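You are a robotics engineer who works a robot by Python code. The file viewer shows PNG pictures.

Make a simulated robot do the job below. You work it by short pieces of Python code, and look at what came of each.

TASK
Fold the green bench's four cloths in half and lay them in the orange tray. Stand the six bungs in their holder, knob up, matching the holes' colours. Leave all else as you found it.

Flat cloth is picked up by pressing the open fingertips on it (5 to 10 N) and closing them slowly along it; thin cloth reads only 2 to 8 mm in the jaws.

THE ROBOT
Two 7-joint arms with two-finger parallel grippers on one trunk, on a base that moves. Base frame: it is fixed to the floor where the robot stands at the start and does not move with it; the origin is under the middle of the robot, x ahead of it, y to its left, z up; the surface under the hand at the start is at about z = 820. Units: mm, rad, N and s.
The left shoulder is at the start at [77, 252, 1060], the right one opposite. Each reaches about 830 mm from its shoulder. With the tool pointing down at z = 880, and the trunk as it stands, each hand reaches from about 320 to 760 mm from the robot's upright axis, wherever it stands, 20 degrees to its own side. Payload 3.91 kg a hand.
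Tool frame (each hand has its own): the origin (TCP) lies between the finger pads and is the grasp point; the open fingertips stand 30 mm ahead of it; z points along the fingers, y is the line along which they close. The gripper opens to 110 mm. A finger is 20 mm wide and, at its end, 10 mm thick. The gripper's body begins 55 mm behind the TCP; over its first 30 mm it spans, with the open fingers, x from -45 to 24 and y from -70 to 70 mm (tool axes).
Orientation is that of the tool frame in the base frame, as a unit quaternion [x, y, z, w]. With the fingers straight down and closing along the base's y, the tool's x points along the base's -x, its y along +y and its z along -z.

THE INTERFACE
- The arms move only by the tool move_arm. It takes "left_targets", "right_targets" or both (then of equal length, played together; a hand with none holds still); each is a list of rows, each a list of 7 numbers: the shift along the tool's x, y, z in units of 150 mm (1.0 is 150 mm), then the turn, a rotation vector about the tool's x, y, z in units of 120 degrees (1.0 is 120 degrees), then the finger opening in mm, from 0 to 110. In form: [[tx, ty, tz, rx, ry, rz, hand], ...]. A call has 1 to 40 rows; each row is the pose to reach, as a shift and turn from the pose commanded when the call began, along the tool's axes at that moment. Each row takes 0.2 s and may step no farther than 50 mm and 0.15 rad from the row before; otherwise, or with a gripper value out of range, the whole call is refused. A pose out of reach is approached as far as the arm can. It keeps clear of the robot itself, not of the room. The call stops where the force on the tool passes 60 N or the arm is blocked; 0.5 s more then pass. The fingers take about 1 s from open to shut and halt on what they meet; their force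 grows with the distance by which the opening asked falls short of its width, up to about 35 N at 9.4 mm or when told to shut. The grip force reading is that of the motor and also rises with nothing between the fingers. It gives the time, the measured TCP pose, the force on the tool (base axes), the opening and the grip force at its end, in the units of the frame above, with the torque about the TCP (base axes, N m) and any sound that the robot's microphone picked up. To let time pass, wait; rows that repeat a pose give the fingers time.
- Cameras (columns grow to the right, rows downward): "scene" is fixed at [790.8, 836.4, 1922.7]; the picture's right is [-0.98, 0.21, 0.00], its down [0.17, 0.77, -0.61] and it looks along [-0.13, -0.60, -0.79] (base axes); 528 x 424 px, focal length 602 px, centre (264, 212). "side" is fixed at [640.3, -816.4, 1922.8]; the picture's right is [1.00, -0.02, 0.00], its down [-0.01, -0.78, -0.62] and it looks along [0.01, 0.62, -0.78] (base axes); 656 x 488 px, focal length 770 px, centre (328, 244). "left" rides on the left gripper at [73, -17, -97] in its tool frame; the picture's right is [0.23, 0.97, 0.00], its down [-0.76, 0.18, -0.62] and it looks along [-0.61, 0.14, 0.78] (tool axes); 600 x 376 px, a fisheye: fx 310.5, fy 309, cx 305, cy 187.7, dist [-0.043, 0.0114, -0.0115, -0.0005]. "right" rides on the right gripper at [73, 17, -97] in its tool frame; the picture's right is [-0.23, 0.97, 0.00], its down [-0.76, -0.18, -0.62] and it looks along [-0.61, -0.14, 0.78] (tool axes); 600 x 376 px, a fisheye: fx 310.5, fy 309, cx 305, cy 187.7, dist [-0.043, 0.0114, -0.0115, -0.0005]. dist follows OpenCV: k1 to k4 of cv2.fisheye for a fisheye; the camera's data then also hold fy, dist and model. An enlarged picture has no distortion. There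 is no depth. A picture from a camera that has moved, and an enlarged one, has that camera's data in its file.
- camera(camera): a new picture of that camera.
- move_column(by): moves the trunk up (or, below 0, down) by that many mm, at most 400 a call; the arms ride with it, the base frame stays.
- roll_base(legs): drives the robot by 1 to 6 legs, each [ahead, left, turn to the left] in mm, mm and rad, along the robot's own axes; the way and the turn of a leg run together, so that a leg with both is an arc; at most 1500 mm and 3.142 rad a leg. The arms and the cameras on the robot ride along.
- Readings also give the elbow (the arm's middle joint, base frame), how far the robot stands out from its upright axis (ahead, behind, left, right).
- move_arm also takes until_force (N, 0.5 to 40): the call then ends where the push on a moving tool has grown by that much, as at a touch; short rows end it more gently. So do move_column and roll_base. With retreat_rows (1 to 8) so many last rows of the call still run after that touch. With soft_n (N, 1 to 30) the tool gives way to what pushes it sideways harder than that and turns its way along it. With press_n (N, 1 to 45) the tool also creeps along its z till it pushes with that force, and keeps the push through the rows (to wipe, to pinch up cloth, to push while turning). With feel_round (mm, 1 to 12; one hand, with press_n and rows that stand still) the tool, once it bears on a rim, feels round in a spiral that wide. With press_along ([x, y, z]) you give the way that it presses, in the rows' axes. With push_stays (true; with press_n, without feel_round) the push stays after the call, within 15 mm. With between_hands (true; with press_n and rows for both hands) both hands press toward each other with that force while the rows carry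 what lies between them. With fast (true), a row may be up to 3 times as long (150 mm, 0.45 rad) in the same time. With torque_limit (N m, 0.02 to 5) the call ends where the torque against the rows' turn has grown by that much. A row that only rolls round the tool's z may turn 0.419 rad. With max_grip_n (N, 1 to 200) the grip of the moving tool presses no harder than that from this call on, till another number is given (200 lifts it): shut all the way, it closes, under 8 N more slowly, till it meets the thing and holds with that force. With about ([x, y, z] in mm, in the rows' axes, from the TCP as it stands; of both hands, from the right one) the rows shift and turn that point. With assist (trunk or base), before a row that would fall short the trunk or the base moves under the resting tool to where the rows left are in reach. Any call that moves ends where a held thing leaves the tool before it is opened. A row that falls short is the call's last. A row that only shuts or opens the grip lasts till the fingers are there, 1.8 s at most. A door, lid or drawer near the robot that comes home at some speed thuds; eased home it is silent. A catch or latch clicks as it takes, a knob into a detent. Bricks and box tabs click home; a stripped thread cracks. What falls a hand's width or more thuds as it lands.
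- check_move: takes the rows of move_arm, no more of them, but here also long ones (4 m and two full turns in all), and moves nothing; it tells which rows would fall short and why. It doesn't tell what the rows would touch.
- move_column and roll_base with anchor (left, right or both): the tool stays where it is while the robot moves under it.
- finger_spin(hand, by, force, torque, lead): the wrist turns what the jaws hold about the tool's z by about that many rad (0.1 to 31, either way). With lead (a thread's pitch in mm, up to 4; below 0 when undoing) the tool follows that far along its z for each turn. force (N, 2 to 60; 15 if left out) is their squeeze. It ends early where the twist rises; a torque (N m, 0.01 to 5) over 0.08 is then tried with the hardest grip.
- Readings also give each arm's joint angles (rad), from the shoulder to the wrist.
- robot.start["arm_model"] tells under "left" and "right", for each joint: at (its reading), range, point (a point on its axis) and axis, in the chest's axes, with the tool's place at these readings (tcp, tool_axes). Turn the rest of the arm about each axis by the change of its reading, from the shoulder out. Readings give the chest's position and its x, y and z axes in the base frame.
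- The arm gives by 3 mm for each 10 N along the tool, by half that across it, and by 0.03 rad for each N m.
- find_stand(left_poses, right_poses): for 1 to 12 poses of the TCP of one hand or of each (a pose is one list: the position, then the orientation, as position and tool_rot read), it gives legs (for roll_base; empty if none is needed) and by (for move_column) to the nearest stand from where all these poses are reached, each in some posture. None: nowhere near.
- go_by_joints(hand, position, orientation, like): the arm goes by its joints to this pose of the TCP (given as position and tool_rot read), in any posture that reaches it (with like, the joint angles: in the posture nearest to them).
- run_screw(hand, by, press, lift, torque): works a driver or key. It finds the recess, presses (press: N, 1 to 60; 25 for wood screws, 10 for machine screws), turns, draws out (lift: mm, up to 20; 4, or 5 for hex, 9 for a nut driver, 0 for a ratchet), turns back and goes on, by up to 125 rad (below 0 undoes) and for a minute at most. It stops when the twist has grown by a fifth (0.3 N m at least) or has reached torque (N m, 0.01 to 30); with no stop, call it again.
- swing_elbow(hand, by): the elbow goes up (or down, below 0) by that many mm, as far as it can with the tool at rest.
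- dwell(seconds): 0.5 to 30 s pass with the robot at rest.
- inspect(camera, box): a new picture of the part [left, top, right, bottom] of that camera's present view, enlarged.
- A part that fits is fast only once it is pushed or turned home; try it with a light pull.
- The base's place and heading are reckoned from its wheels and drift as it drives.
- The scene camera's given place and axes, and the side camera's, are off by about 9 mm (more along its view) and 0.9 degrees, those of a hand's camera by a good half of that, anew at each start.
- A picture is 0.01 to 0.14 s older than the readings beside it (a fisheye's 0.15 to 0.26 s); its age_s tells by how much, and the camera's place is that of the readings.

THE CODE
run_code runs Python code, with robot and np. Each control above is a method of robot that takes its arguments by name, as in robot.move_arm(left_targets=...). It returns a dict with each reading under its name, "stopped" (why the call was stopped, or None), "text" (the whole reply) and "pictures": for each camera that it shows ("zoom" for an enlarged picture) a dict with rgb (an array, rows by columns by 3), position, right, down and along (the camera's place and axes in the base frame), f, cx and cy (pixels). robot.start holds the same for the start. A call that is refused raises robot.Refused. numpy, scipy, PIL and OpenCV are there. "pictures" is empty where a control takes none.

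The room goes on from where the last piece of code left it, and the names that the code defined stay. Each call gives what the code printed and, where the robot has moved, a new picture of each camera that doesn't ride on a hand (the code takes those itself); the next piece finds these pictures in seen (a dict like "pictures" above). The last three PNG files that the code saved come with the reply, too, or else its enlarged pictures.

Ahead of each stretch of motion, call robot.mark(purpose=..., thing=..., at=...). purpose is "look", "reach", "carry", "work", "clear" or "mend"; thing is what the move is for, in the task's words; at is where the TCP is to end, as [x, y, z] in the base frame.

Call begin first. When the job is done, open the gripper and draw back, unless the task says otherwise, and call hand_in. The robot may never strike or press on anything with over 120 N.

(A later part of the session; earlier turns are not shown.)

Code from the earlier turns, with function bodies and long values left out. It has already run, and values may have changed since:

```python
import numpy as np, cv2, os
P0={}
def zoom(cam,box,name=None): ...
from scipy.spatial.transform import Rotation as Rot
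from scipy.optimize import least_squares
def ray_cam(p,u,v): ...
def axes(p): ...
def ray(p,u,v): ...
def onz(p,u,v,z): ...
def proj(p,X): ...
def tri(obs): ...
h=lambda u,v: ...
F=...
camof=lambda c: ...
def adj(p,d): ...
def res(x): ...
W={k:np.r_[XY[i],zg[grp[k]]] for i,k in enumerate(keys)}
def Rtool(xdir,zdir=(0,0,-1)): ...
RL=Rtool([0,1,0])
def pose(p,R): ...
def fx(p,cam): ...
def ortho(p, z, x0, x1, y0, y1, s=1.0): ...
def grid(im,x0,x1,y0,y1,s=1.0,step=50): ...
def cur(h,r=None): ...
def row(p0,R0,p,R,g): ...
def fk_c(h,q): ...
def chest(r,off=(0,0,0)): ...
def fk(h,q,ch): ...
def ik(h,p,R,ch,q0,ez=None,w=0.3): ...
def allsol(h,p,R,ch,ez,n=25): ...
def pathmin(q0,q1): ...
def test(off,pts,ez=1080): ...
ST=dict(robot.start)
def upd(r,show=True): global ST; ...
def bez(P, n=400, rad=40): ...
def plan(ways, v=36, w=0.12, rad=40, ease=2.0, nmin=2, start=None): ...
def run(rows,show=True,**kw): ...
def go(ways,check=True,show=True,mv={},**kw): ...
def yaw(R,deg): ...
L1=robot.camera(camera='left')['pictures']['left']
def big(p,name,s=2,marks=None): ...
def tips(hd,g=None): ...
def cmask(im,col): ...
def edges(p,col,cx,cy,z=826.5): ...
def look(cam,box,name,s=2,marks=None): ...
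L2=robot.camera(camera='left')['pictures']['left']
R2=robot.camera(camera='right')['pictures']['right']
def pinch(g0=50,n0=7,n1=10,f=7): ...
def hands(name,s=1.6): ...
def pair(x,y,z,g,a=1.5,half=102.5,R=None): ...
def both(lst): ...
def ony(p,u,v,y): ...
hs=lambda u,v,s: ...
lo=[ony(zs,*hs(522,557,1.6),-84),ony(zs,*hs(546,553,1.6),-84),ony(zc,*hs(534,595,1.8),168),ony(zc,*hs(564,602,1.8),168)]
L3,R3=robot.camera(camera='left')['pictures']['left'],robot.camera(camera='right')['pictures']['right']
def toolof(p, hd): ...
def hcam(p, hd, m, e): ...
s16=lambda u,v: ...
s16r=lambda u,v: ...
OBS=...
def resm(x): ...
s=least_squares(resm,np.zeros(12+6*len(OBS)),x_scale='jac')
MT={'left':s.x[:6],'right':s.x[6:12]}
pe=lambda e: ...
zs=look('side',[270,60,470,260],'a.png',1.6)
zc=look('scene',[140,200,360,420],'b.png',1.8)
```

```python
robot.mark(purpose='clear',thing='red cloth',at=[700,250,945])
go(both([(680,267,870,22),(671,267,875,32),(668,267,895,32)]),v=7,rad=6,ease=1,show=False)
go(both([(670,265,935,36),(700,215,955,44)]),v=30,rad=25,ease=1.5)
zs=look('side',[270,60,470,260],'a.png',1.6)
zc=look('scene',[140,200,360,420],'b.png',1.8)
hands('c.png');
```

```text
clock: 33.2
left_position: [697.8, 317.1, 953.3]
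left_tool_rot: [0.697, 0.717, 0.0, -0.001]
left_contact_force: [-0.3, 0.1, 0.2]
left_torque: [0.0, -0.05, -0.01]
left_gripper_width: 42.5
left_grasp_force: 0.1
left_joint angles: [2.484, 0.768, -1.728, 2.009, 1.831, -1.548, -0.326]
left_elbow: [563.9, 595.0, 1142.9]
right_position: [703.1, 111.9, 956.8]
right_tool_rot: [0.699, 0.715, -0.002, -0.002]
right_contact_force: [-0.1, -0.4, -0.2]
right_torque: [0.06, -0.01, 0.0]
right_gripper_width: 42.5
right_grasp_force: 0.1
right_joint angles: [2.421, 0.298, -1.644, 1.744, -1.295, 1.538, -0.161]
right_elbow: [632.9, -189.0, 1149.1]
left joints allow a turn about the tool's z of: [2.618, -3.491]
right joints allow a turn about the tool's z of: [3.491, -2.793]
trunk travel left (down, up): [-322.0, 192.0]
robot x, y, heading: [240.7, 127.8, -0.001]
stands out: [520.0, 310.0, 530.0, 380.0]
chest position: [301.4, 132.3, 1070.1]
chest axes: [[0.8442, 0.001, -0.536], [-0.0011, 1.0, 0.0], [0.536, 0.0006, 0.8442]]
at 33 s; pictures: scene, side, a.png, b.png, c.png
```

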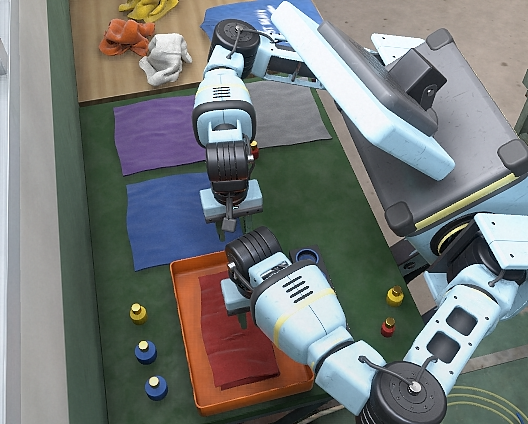

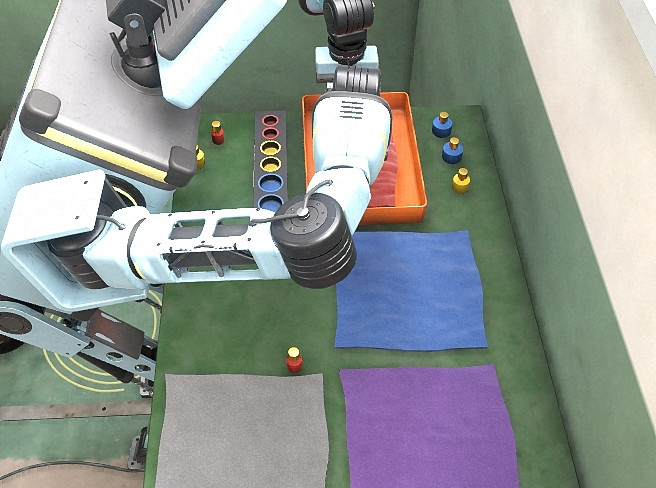

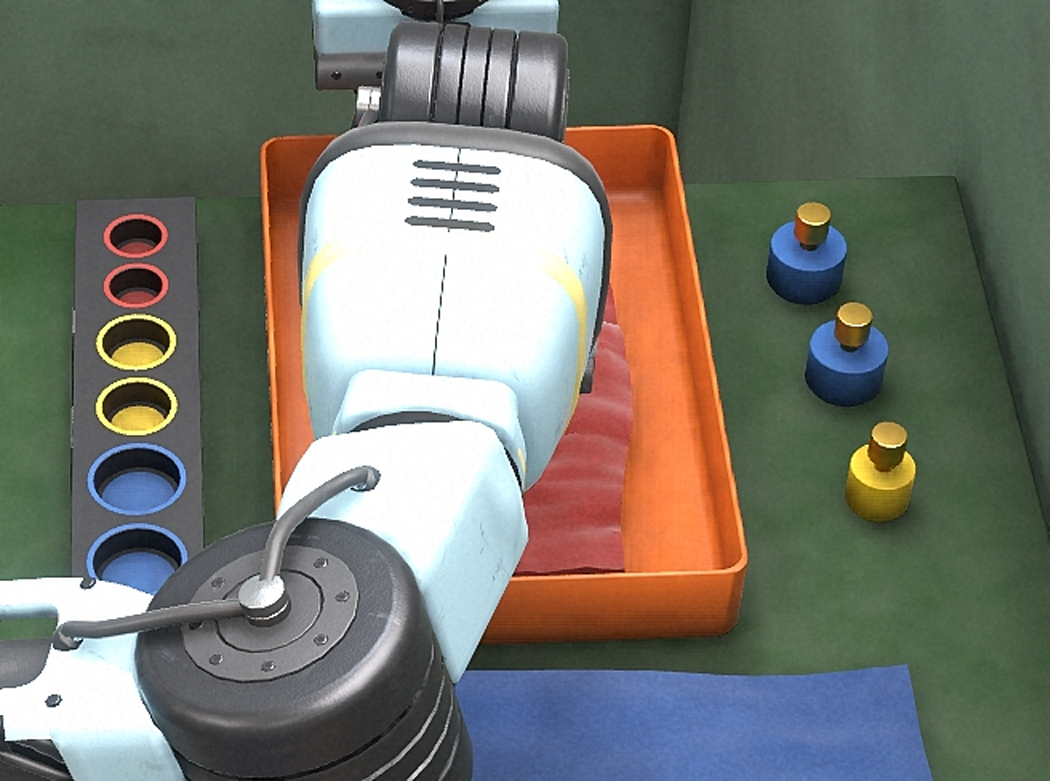

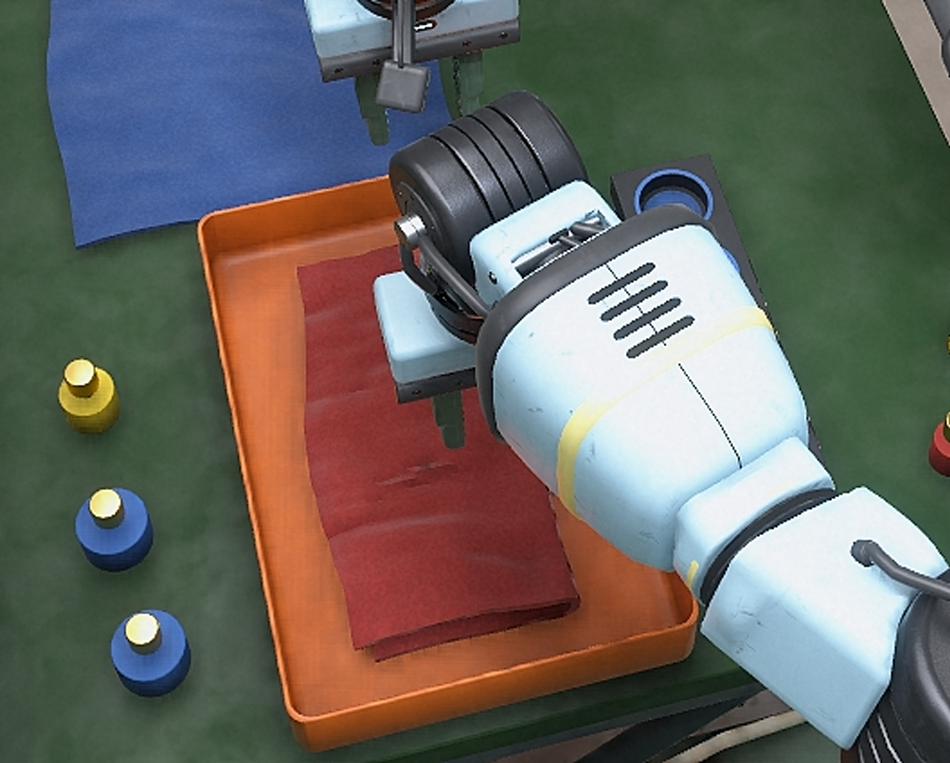

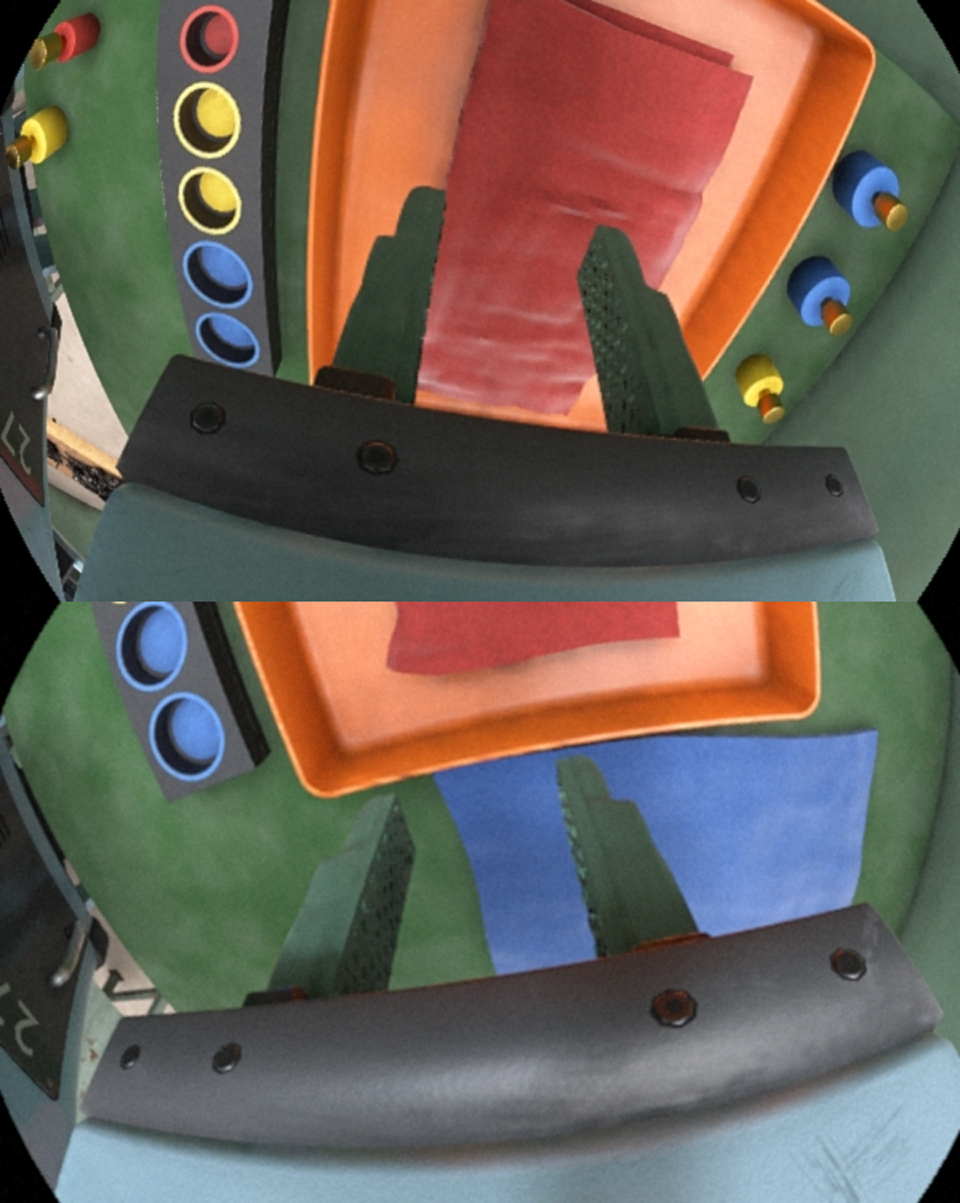

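```python
print('red in tray: upper NE',onz(zc,*hs(355,649,1.8),832),'lower NE',onz(zc,*hs(376,658,1.8),827),'fold N',onz(zc,*hs(579,603,1.8),830),'upper SE',onz(zc,*hs(297,267,1.8),832))
robot.mark(purpose='reach',thing='blue cloth',at=[792,-34,880])
go(both([(790,-30,935,50,dict(a=-0.3)),(792,-34,880,50,dict(a=-0.3))]),v=36,rad=30)
zs=look('side',[310,190,510,370],'a.png',1.6,tips('left')+tips('right'))
zc=look('scene',[110,140,270,290],'b.png',2,tips('left')+tips('right'))
La,Ra=hands('c.png')
```

```text
red in tray: upper NE [790.8 390.5 832. ] lower NE [780.5 395.9 827. ] fold N [666.1 390.7 830. ] upper SE [785.2 143.3 832. ]
clock: 35.9
left_position: [792.0, 68.4, 878.0]
left_tool_rot: [0.71, 0.705, 0.001, 0.002]
left_contact_force: [-0.2, -0.2, 0.7]
left_torque: [0.01, -0.03, -0.01]
left_gripper_width: 48.5
left_grasp_force: 0.0
left_joint angles: [2.272, -0.045, -1.756, 1.159, 1.77, -1.449, -0.4]
left_elbow: [646.9, 339.8, 1099.3]
right_position: [792.3, -136.3, 883.6]
right_tool_rot: [0.707, 0.707, -0.001, 0.004]
right_contact_force: [0.0, -0.5, -0.3]
right_torque: [0.08, -0.01, -0.01]
right_gripper_width: 48.5
right_grasp_force: 0.1
right_joint angles: [2.307, 0.82, -1.768, 1.674, -1.47, 1.491, -0.731]
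right_elbow: [564.9, -342.9, 1096.0]
left joints allow a turn about the tool's z of: [2.618, -3.491]
right joints allow a turn about the tool's z of: [3.665, -2.269]
trunk travel left (down, up): [-322.0, 192.0]
robot x, y, heading: [240.7, 127.7, -0.001]
stands out: [610.0, 310.0, 310.0, 550.0]
chest position: [301.3, 132.2, 1070.0]
chest axes: [[0.8442, 0.0008, -0.536], [-0.001, 1.0, 0.0], [0.536, 0.0006, 0.8442]]
at 36 s; pictures: scene, side, a.png, b.png, c.png
```

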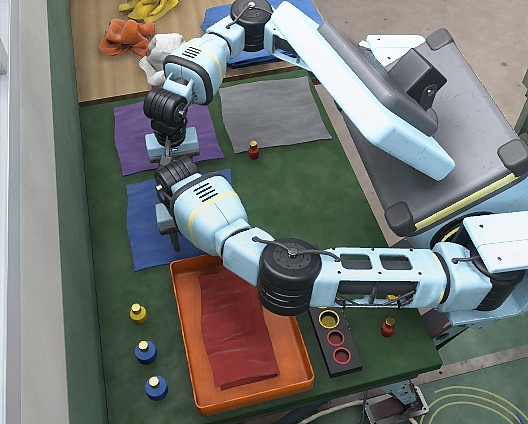

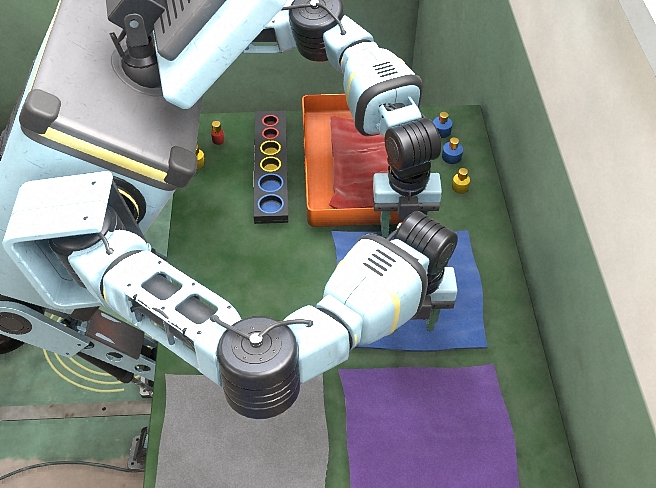

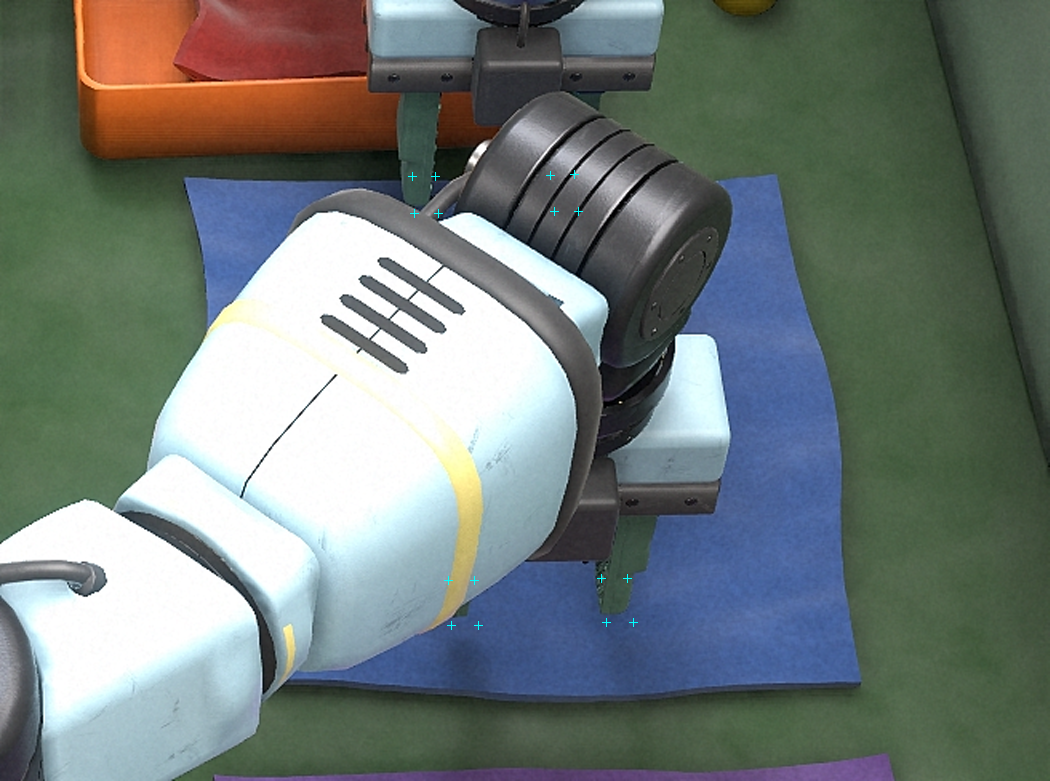

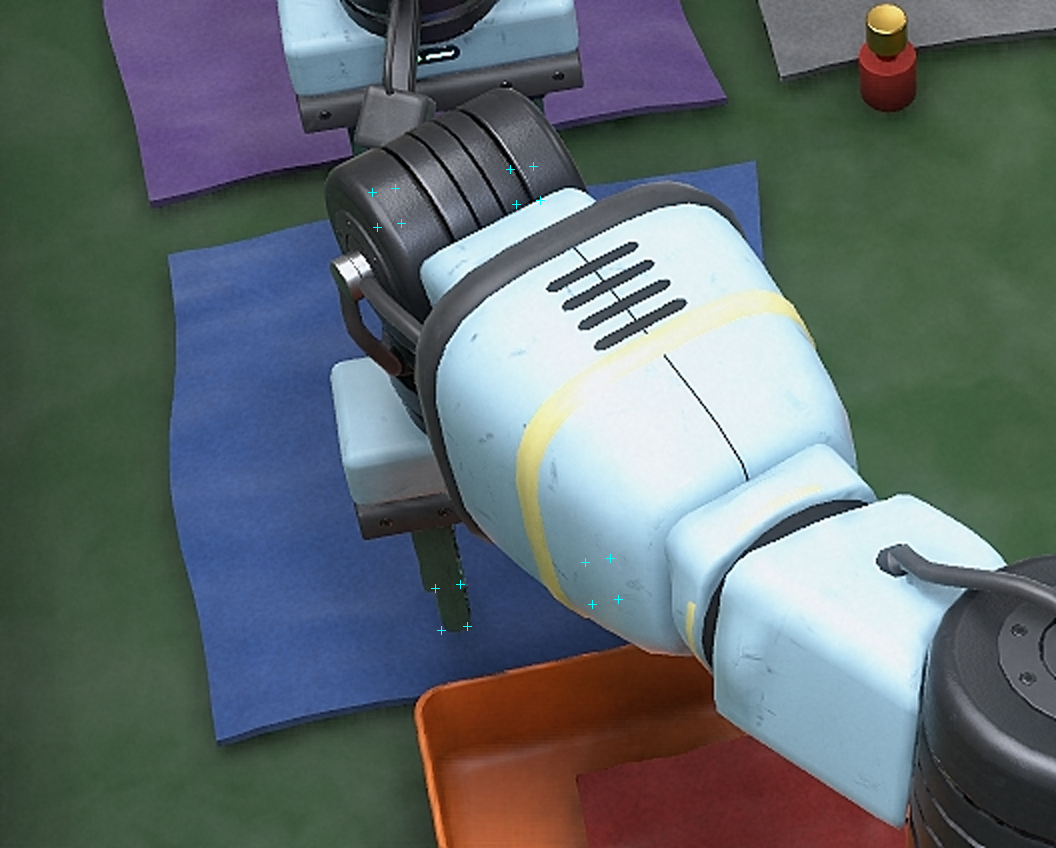

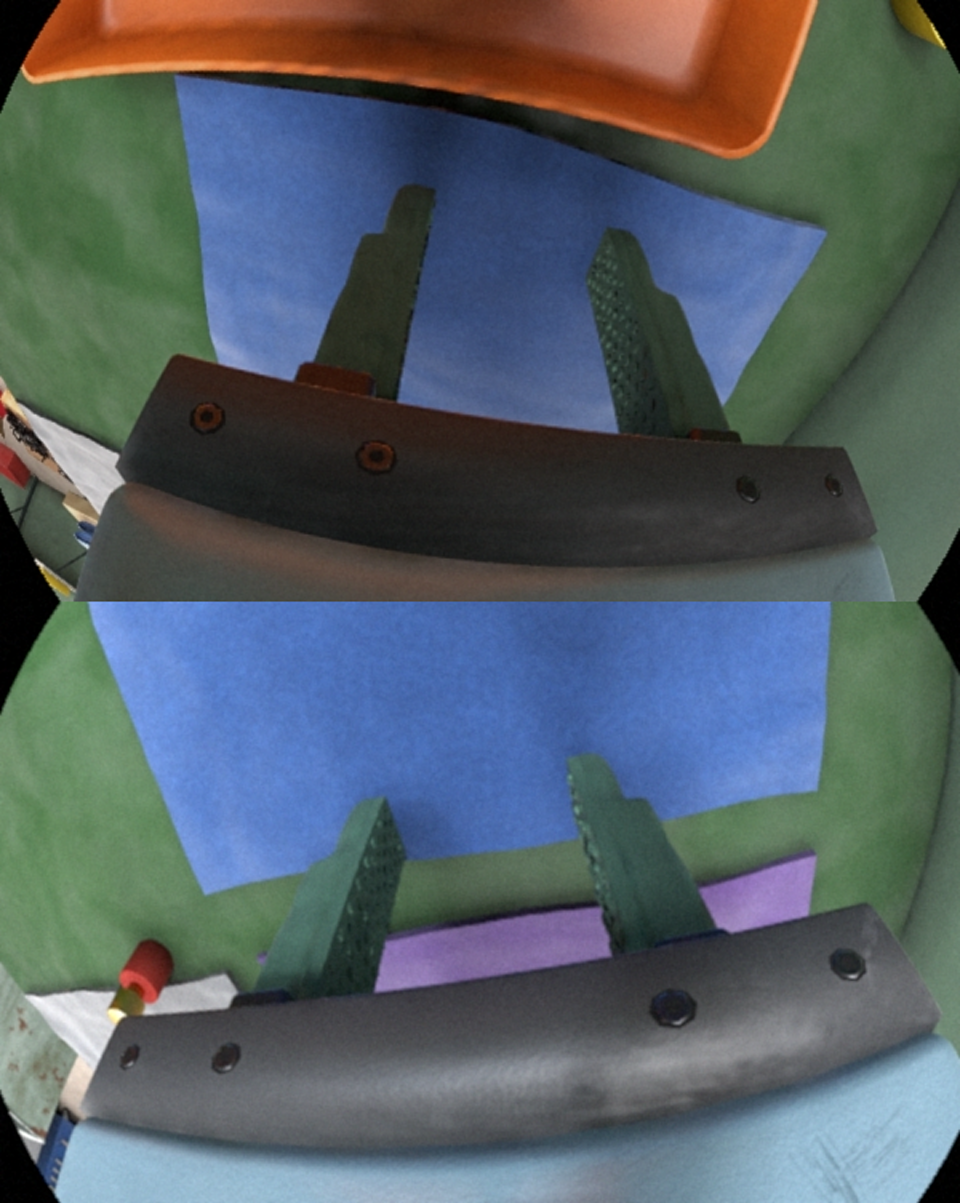

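```python
def hc(p,hd): return hcam(p,hd,MT[hd],np.zeros(6))
def midof(p,hd,a,b):
    q=hc(p,hd); z={'left':824.5,'right':829.5}[hd]; A=onz(q,*a,z);B=onz(q,*b,z); print(hd,A,B,'mid',(A+B)/2,'len %.1f'%np.linalg.norm(A-B),'tool',toolof(p,hd)[0]); return (A+B)/2
midof(L2,'left',s16(170,76),s16(820,229)); midof(R2,'right',s16r(215,914),s16r(833,809))
midof(La,'left',s16(175,76),s16(826,231)); midof(Ra,'right',s16r(204,894),s16r(818,790));
```

```text
left [375.1  84.8 824.5] [633.7  88.7 824.5] mid [504.4  86.8 824.5] len 258.6 tool [505.2  60.3 880.7]
right [ 385.3 -163.8  829.5] [ 642.8 -162.2  829.5] mid [ 514.1 -163.   829.5] len 257.5 tool [ 508.2 -139.5  880.1]
left [665.7  98.8 824.5] [921.7  93.7 824.5] mid [793.7  96.2 824.5] len 256.1 tool [790.4  68.8 878.1]
right [ 666.6 -150.4  829.5] [ 919.7 -156.7  829.5] mid [ 793.1 -153.6  829.5] len 253.2 tool [ 791.5 -137.6  883.4]
at 36 s; pictures: none, as the robot has not moved
```

```python
Rb=yaw(RL,-0.3)
robot.mark(purpose='reach',thing='blue cloth',at=[789,69,853])
go({'left':[([789.2,69,858],Rb,50)],'right':[([788,-136,862],Rb,50)]},v=14,ease=1,show=False)
print(ST['left_position'],ST['right_position'],ST['left_contact_force'],ST['right_contact_force'])
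robot.mark(purpose='work',thing='blue cloth',at=[789,69,853])
pinch()
hands('c.png');
```

```text
[789.8, 69.2, 858.8] [787.7, -134.8, 861.7] [-0.3, -0.5, 0.8] [0.4, -0.4, 0.2]
clock: 45.8
left_position: [789.8, 69.1, 852.3]
left_tool_rot: [0.708, 0.706, 0.001, 0.002]
left_contact_force: [1.5, -1.4, 6.5]
left_mean force: [1.06, -0.92, 6.38]
left_torque: [0.09, -0.08, 0.01]
left_gripper_width: 7.5
left_grasp_force: 8.4
left_joint angles: [2.225, -0.044, -1.77, 1.166, 1.731, -1.417, -0.386]
left_elbow: [649.0, 341.0, 1082.8]
right_position: [788.1, -135.0, 856.8]
right_tool_rot: [0.71, 0.705, 0.004, -0.001]
right_contact_force: [0.4, 0.8, 7.0]
right_mean force: [0.21, 0.11, 6.58]
right_torque: [0.07, 0.09, -0.03]
right_gripper_width: 7.2
right_grasp_force: 5.6
right_joint angles: [2.255, 0.833, -1.773, 1.693, -1.504, 1.438, -0.716]
right_elbow: [564.0, -346.1, 1082.0]
left joints allow a turn about the tool's z of: [2.618, -3.491]
right joints allow a turn about the tool's z of: [3.665, -2.269]
trunk travel left (down, up): [-322.0, 192.0]
robot x, y, heading: [240.7, 127.7, -0.001]
stands out: [600.0, 310.0, 310.0, 550.0]
chest position: [300.8, 132.7, 1070.2]
chest axes: [[0.8445, 0.0007, -0.5355], [-0.0011, 1.0, -0.0003], [0.5355, 0.0008, 0.8445]]
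at 46 s; pictures: scene, side, c.png
```

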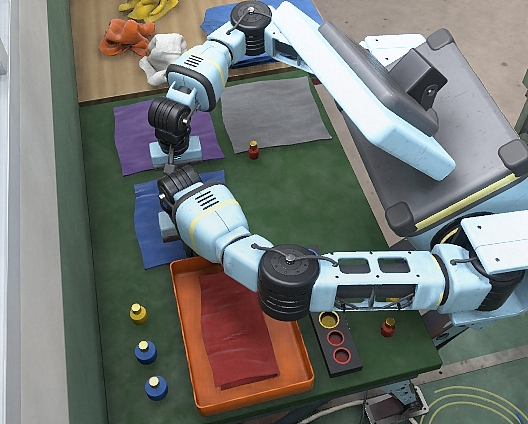

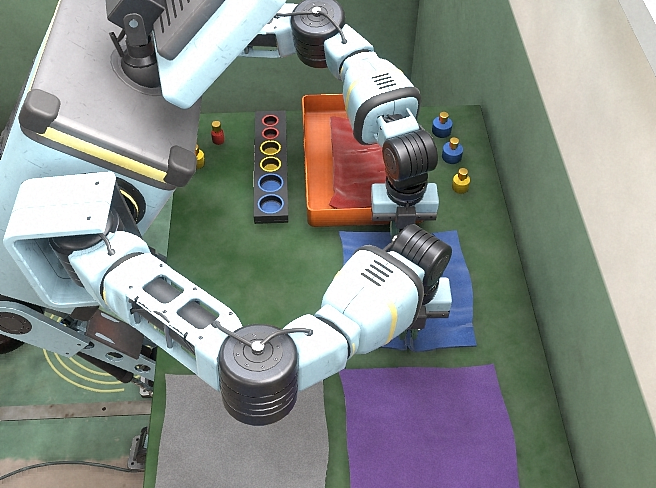

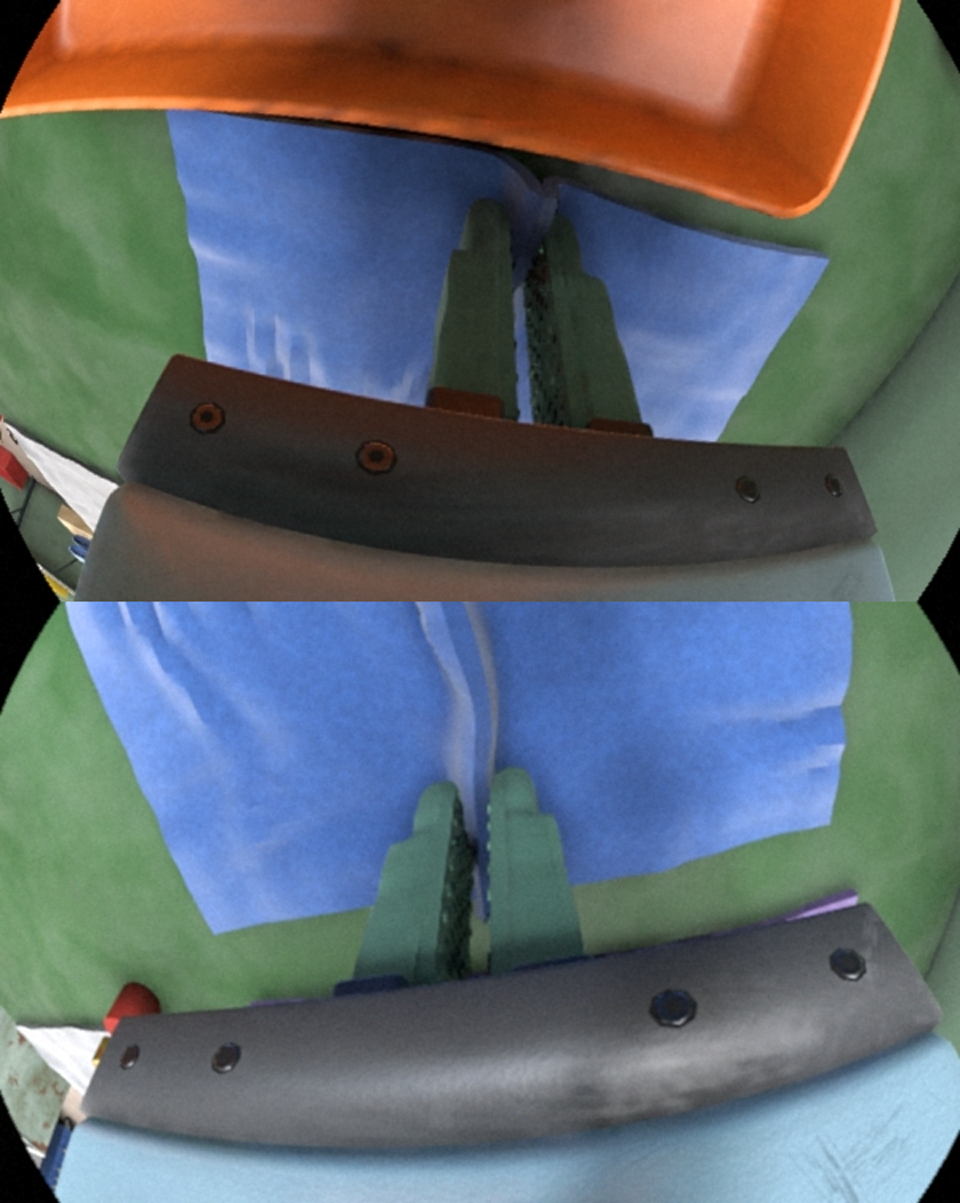

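```python
def brief(r=None):
    r=r or ST
    print('t',r.get('clock'),'stopped',r.get('stopped'),[ (k,r[k]) for k in r if 'sound' in k or 'heard' in k])
    for hd in('left','right'): print(' ',hd,r[hd+'_position'],r[hd+'_tool_rot'],'F',r[hd+'_contact_force'],'w',r[hd+'_gripper_width'],'g',r[hd+'_grasp_force'])
upd(robot.dwell(seconds=0.5),False); brief()
```

```text
t 46.3 stopped None []
  left [789.8, 69.1, 852.3] [0.708, 0.706, 0.001, 0.002] F [1.6, -1.2, 6.7] w 7.5 g 8.4
  right [788.1, -135.0, 856.8] [0.71, 0.705, 0.004, -0.001] F [0.3, 0.8, 7.0] w 7.2 g 5.5
at 46 s; pictures: scene, side
```

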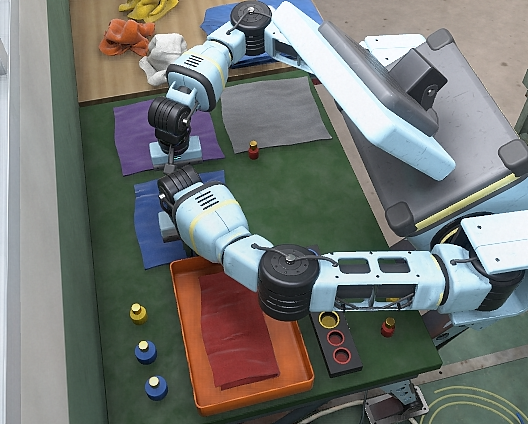

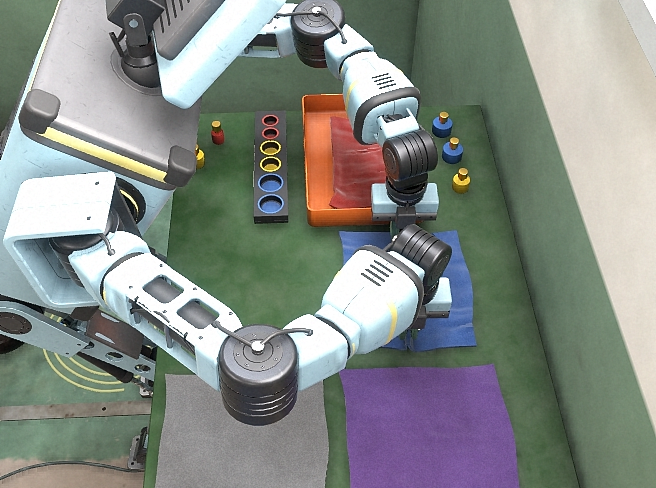

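```python
r=run({'left_targets':[[0,0,0,0,0,0,0]],'right_targets':[[0,0,0,0,0,0,0]]},show=False); brief()
```

```text
t 46.6 stopped None []
  left [789.8, 69.1, 852.3] [0.708, 0.706, 0.001, 0.002] F [1.6, -1.1, 6.7] w 7.5 g 8.6
  right [788.1, -135.0, 856.8] [0.71, 0.705, 0.004, -0.001] F [0.5, 0.7, 7.2] w 7.2 g 5.4
at 47 s; pictures: scene, side
```

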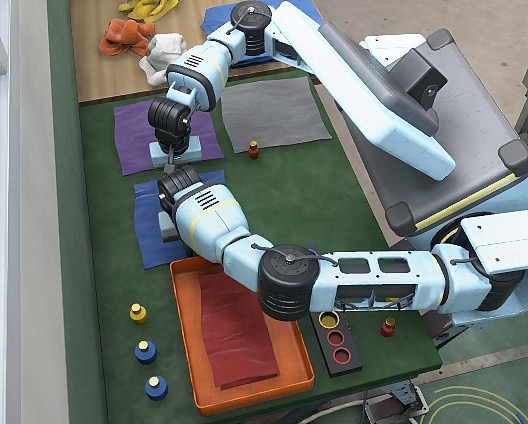

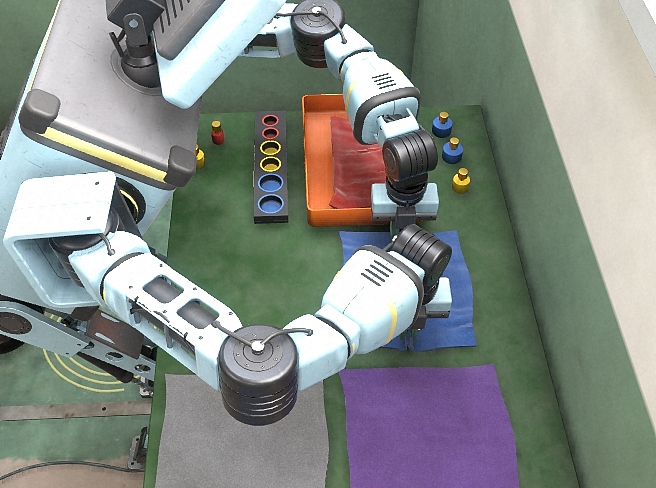

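```python
r=run({'left_targets':[[0,0,0,0,0,0,0]],'right_targets':[[0,0,0,0,0,0,0]]},show=False,max_grip_n=30); brief()
```

```text
t 47.4 stopped None []
  left [790.5, 69.2, 852.2] [0.708, 0.706, -0.001, 0.003] F [2.5, -1.3, 8.7] w 4.5 g 35.0
  right [788.6, -135.0, 856.8] [0.71, 0.705, 0.003, 0.001] F [2.2, 0.5, 6.7] w 4.5 g 34.7
at 47 s; pictures: scene, side
```

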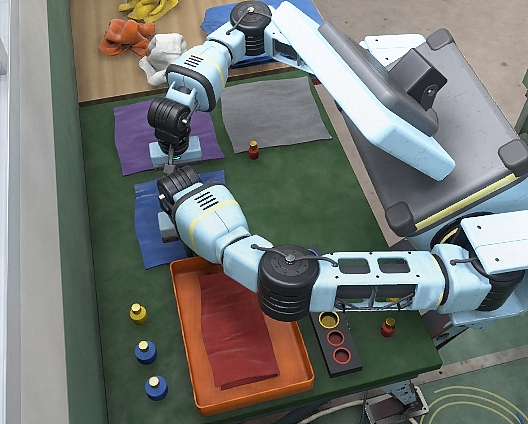

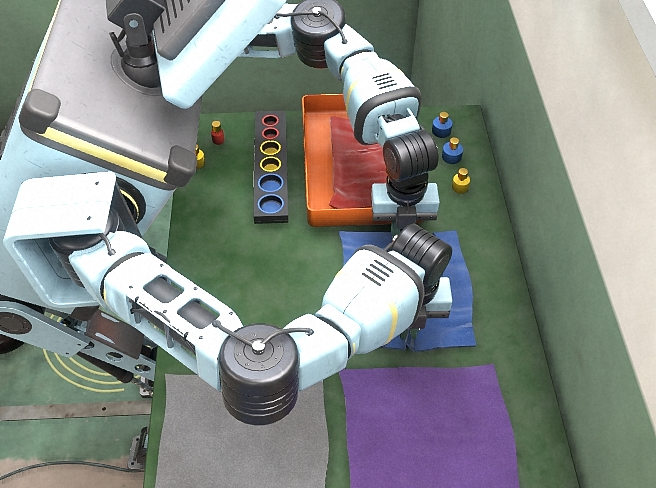

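```python
robot.mark(purpose='work',thing='blue cloth',at=[668,268,1005])
H=dict(half=102.1)
go(both([(789,-35,900,0,dict(a=-0.3,**H)),(778,-35,1005,0,dict(a=-0.3,**H)),(750,-10,1033,0,dict(a=0,**H)),(672,262,1033,0,H),(666,268,1003,0,H)]),v=26,rad=40,ease=2.5,show=False); brief()
zs=look('side',[270,60,470,260],'a.png',1.5)
zc=look('scene',[140,200,360,420],'b.png',1.8)
hands('c.png');
```

```text
t 52.3 stopped None []
  left [663.3, 369.0, 999.7] [0.699, 0.715, 0.001, -0.008] F [-0.7, -1.7, 0.5] w 4.5 g 34.8
  right [668.5, 165.3, 1002.6] [0.699, 0.716, -0.001, -0.002] F [-0.3, 0.6, -0.2] w 4.2 g 35.3
at 53 s; pictures: scene, side, a.png, b.png, c.png
```

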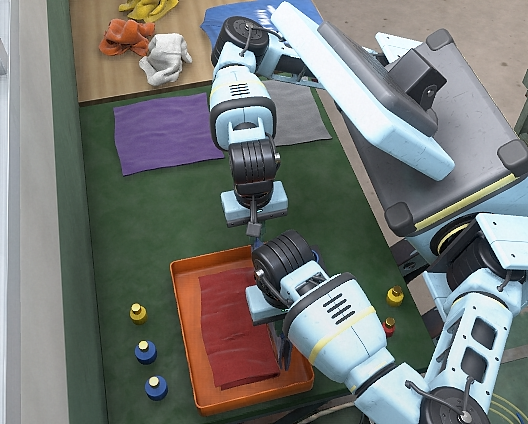

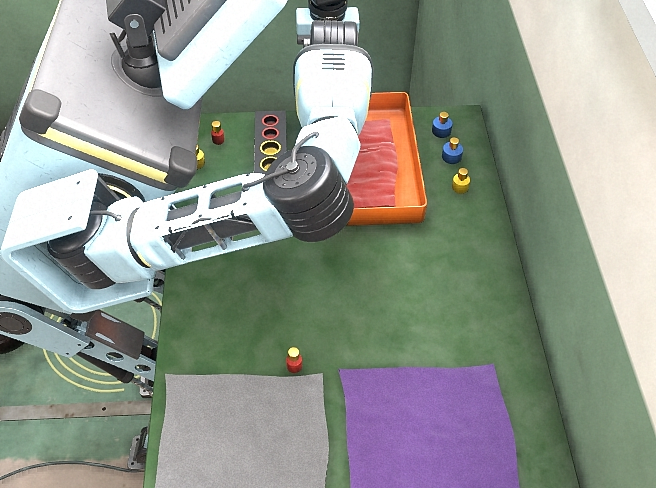

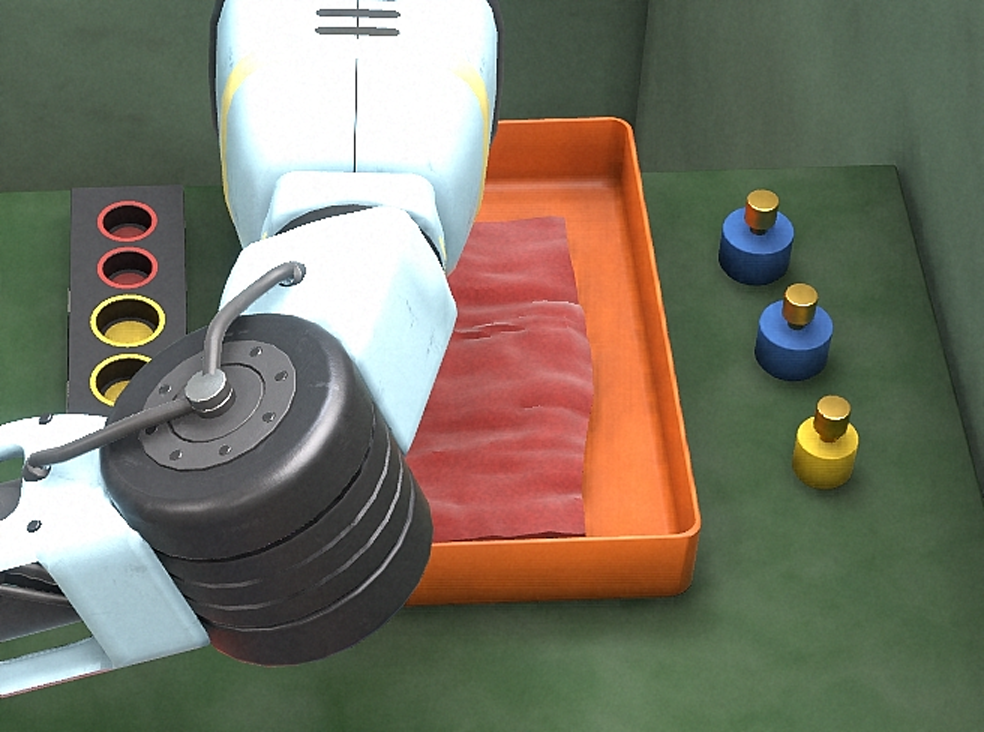

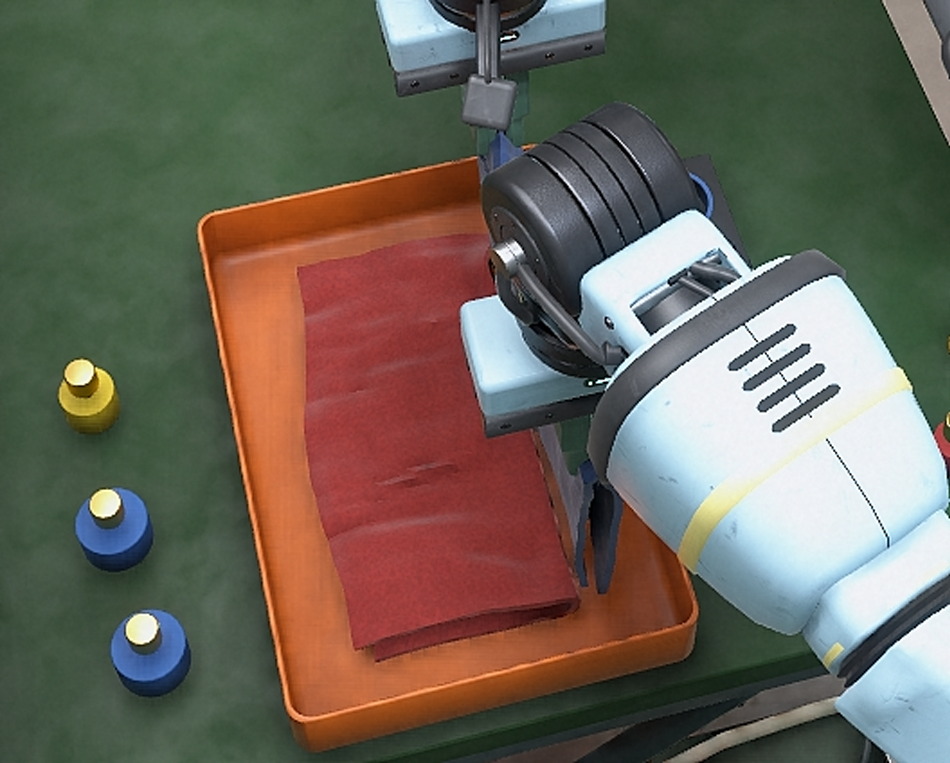

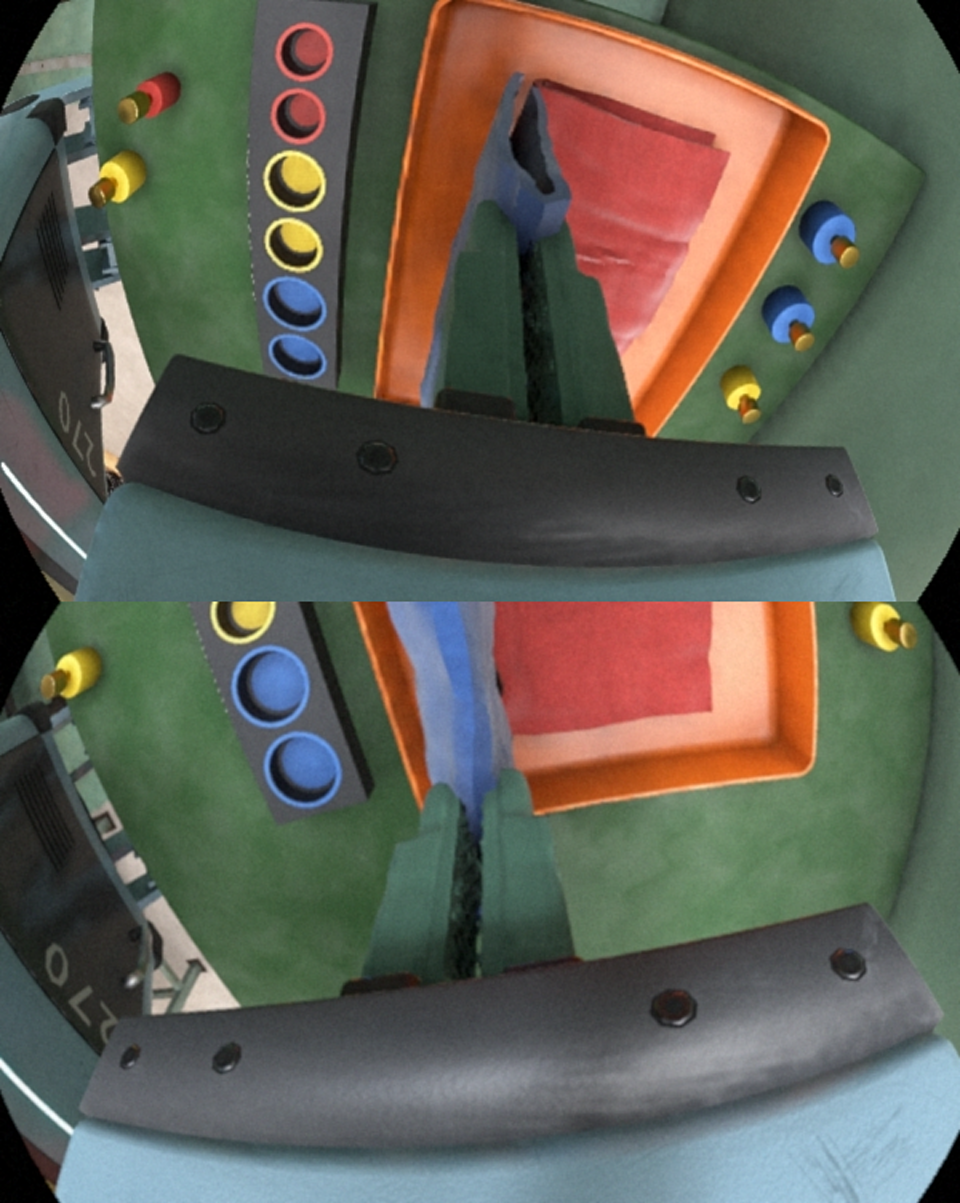

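```python
robot.mark(purpose='carry',thing='blue cloth',at=[785,268,880])
go(both([(677,268,985,0,H),(733,268,927,0,H),(785,268,880,0,H)]),v=18,rad=25,show=False); brief()
zc=look('scene',[140,200,360,420],'b.png',1.8)
hands('c.png');
```

```text
t 55.6 stopped None []
  left [782.6, 370.0, 878.7] [0.697, 0.717, 0.001, 0.001] F [-0.7, -0.5, 0.8] w 4.5 g 35.4
  right [787.9, 166.1, 881.8] [0.699, 0.716, -0.002, -0.002] F [-0.3, -0.1, 0.6] w 4.2 g 34.8
at 56 s; pictures: scene, side, b.png, c.png
```

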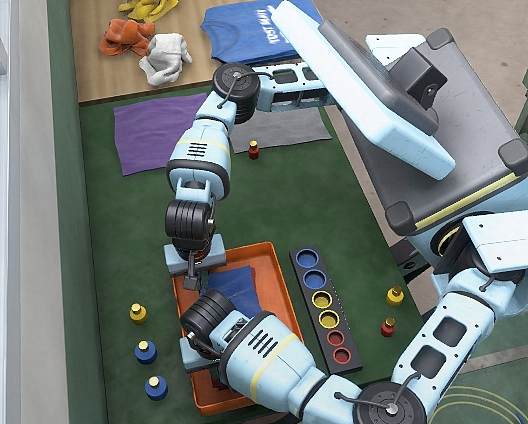

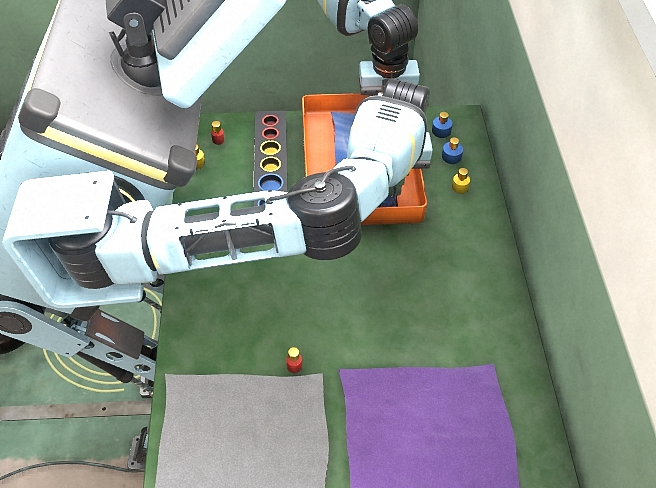

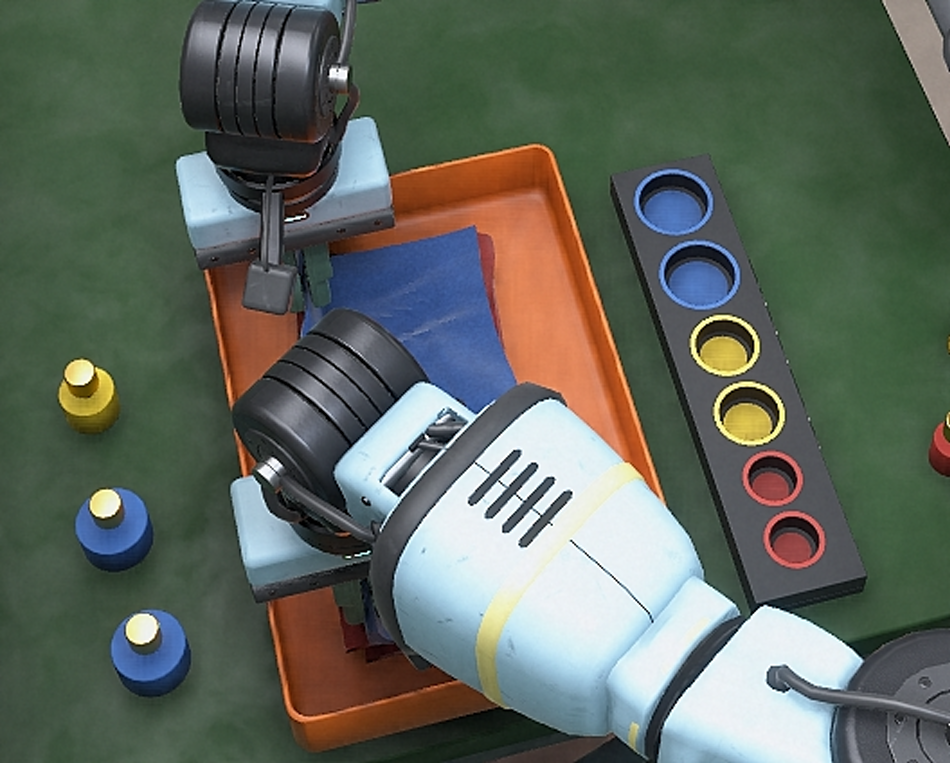

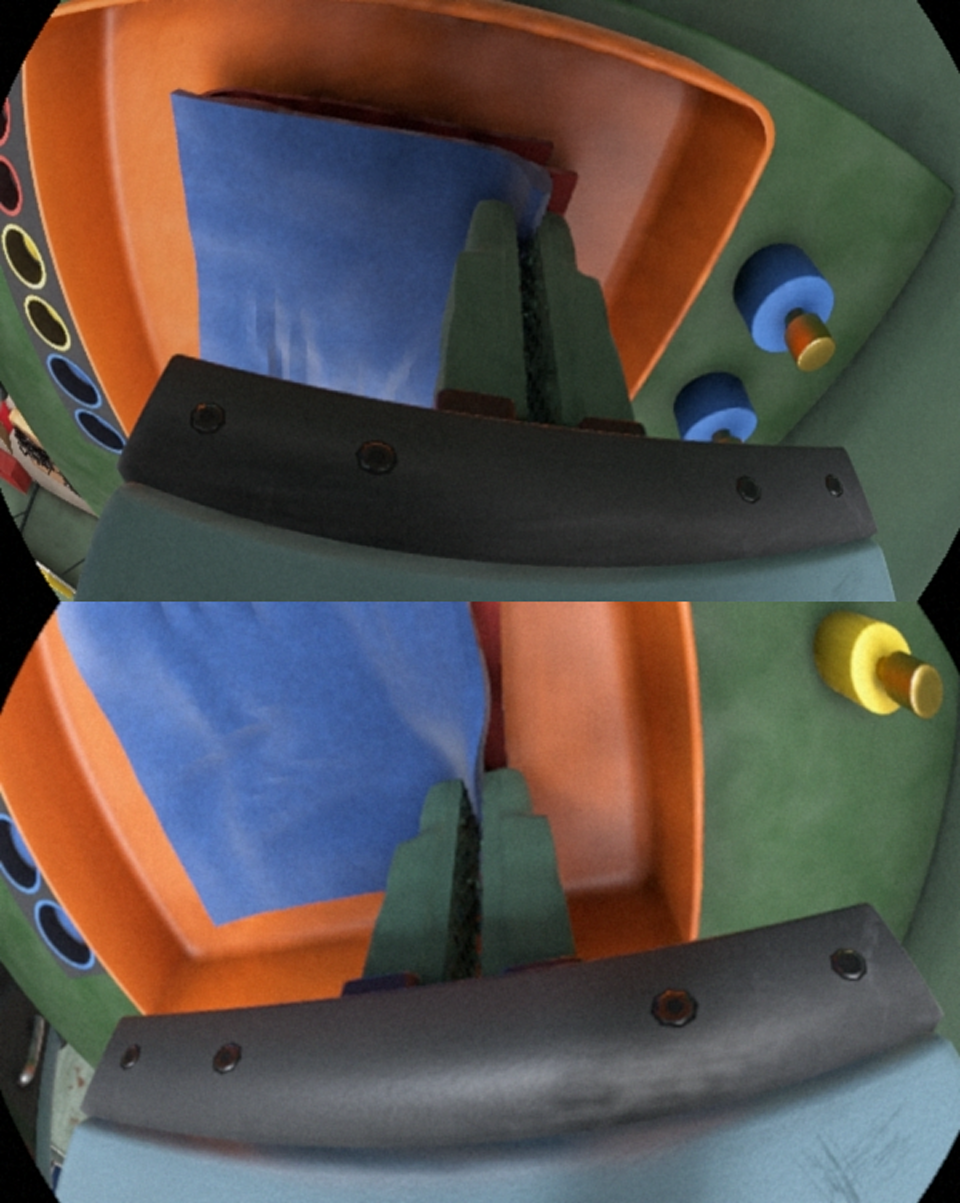

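```python
robot.mark(purpose='clear',thing='blue cloth',at=[802,268,905])
go(both([(793,268,882,20,H),(801,268,887,28,H),(803,268,905,28,H)]),v=7,rad=6,ease=1,show=False); brief()
robot.mark(purpose='reach',thing='purple cloth',at=[809,-321,880])
go(both([(803,262,950,32),(809,-31,945,50,dict(a=1.9))]),v=36,rad=35,ease=2,show=False); brief()
zs=look('side',[285,80,445,240],'a.png',1.6)
zc=look('scene',[155,230,335,420],'b.png',2)
```

```text
t 57.2 stopped None []
  left [800.7, 369.6, 902.9] [0.698, 0.716, -0.003, 0.003] F [-0.4, -0.3, 0.4] w 28.0 g 0.1
  right [805.5, 165.8, 906.5] [0.695, 0.719, -0.001, 0.001] F [0.7, -0.6, 0.0] w 27.8 g 0.1
t 60.0 stopped None []
  left [806.2, 72.1, 942.2] [0.697, 0.718, 0.002, -0.002] F [-0.5, -0.1, 0.7] w 49.0 g 0.1
  right [810.5, -133.7, 947.0] [0.697, 0.718, 0.001, 0.0] F [0.5, -0.4, -0.2] w 49.8 g 0.2
at 60 s; pictures: scene, side, a.png, b.png
```

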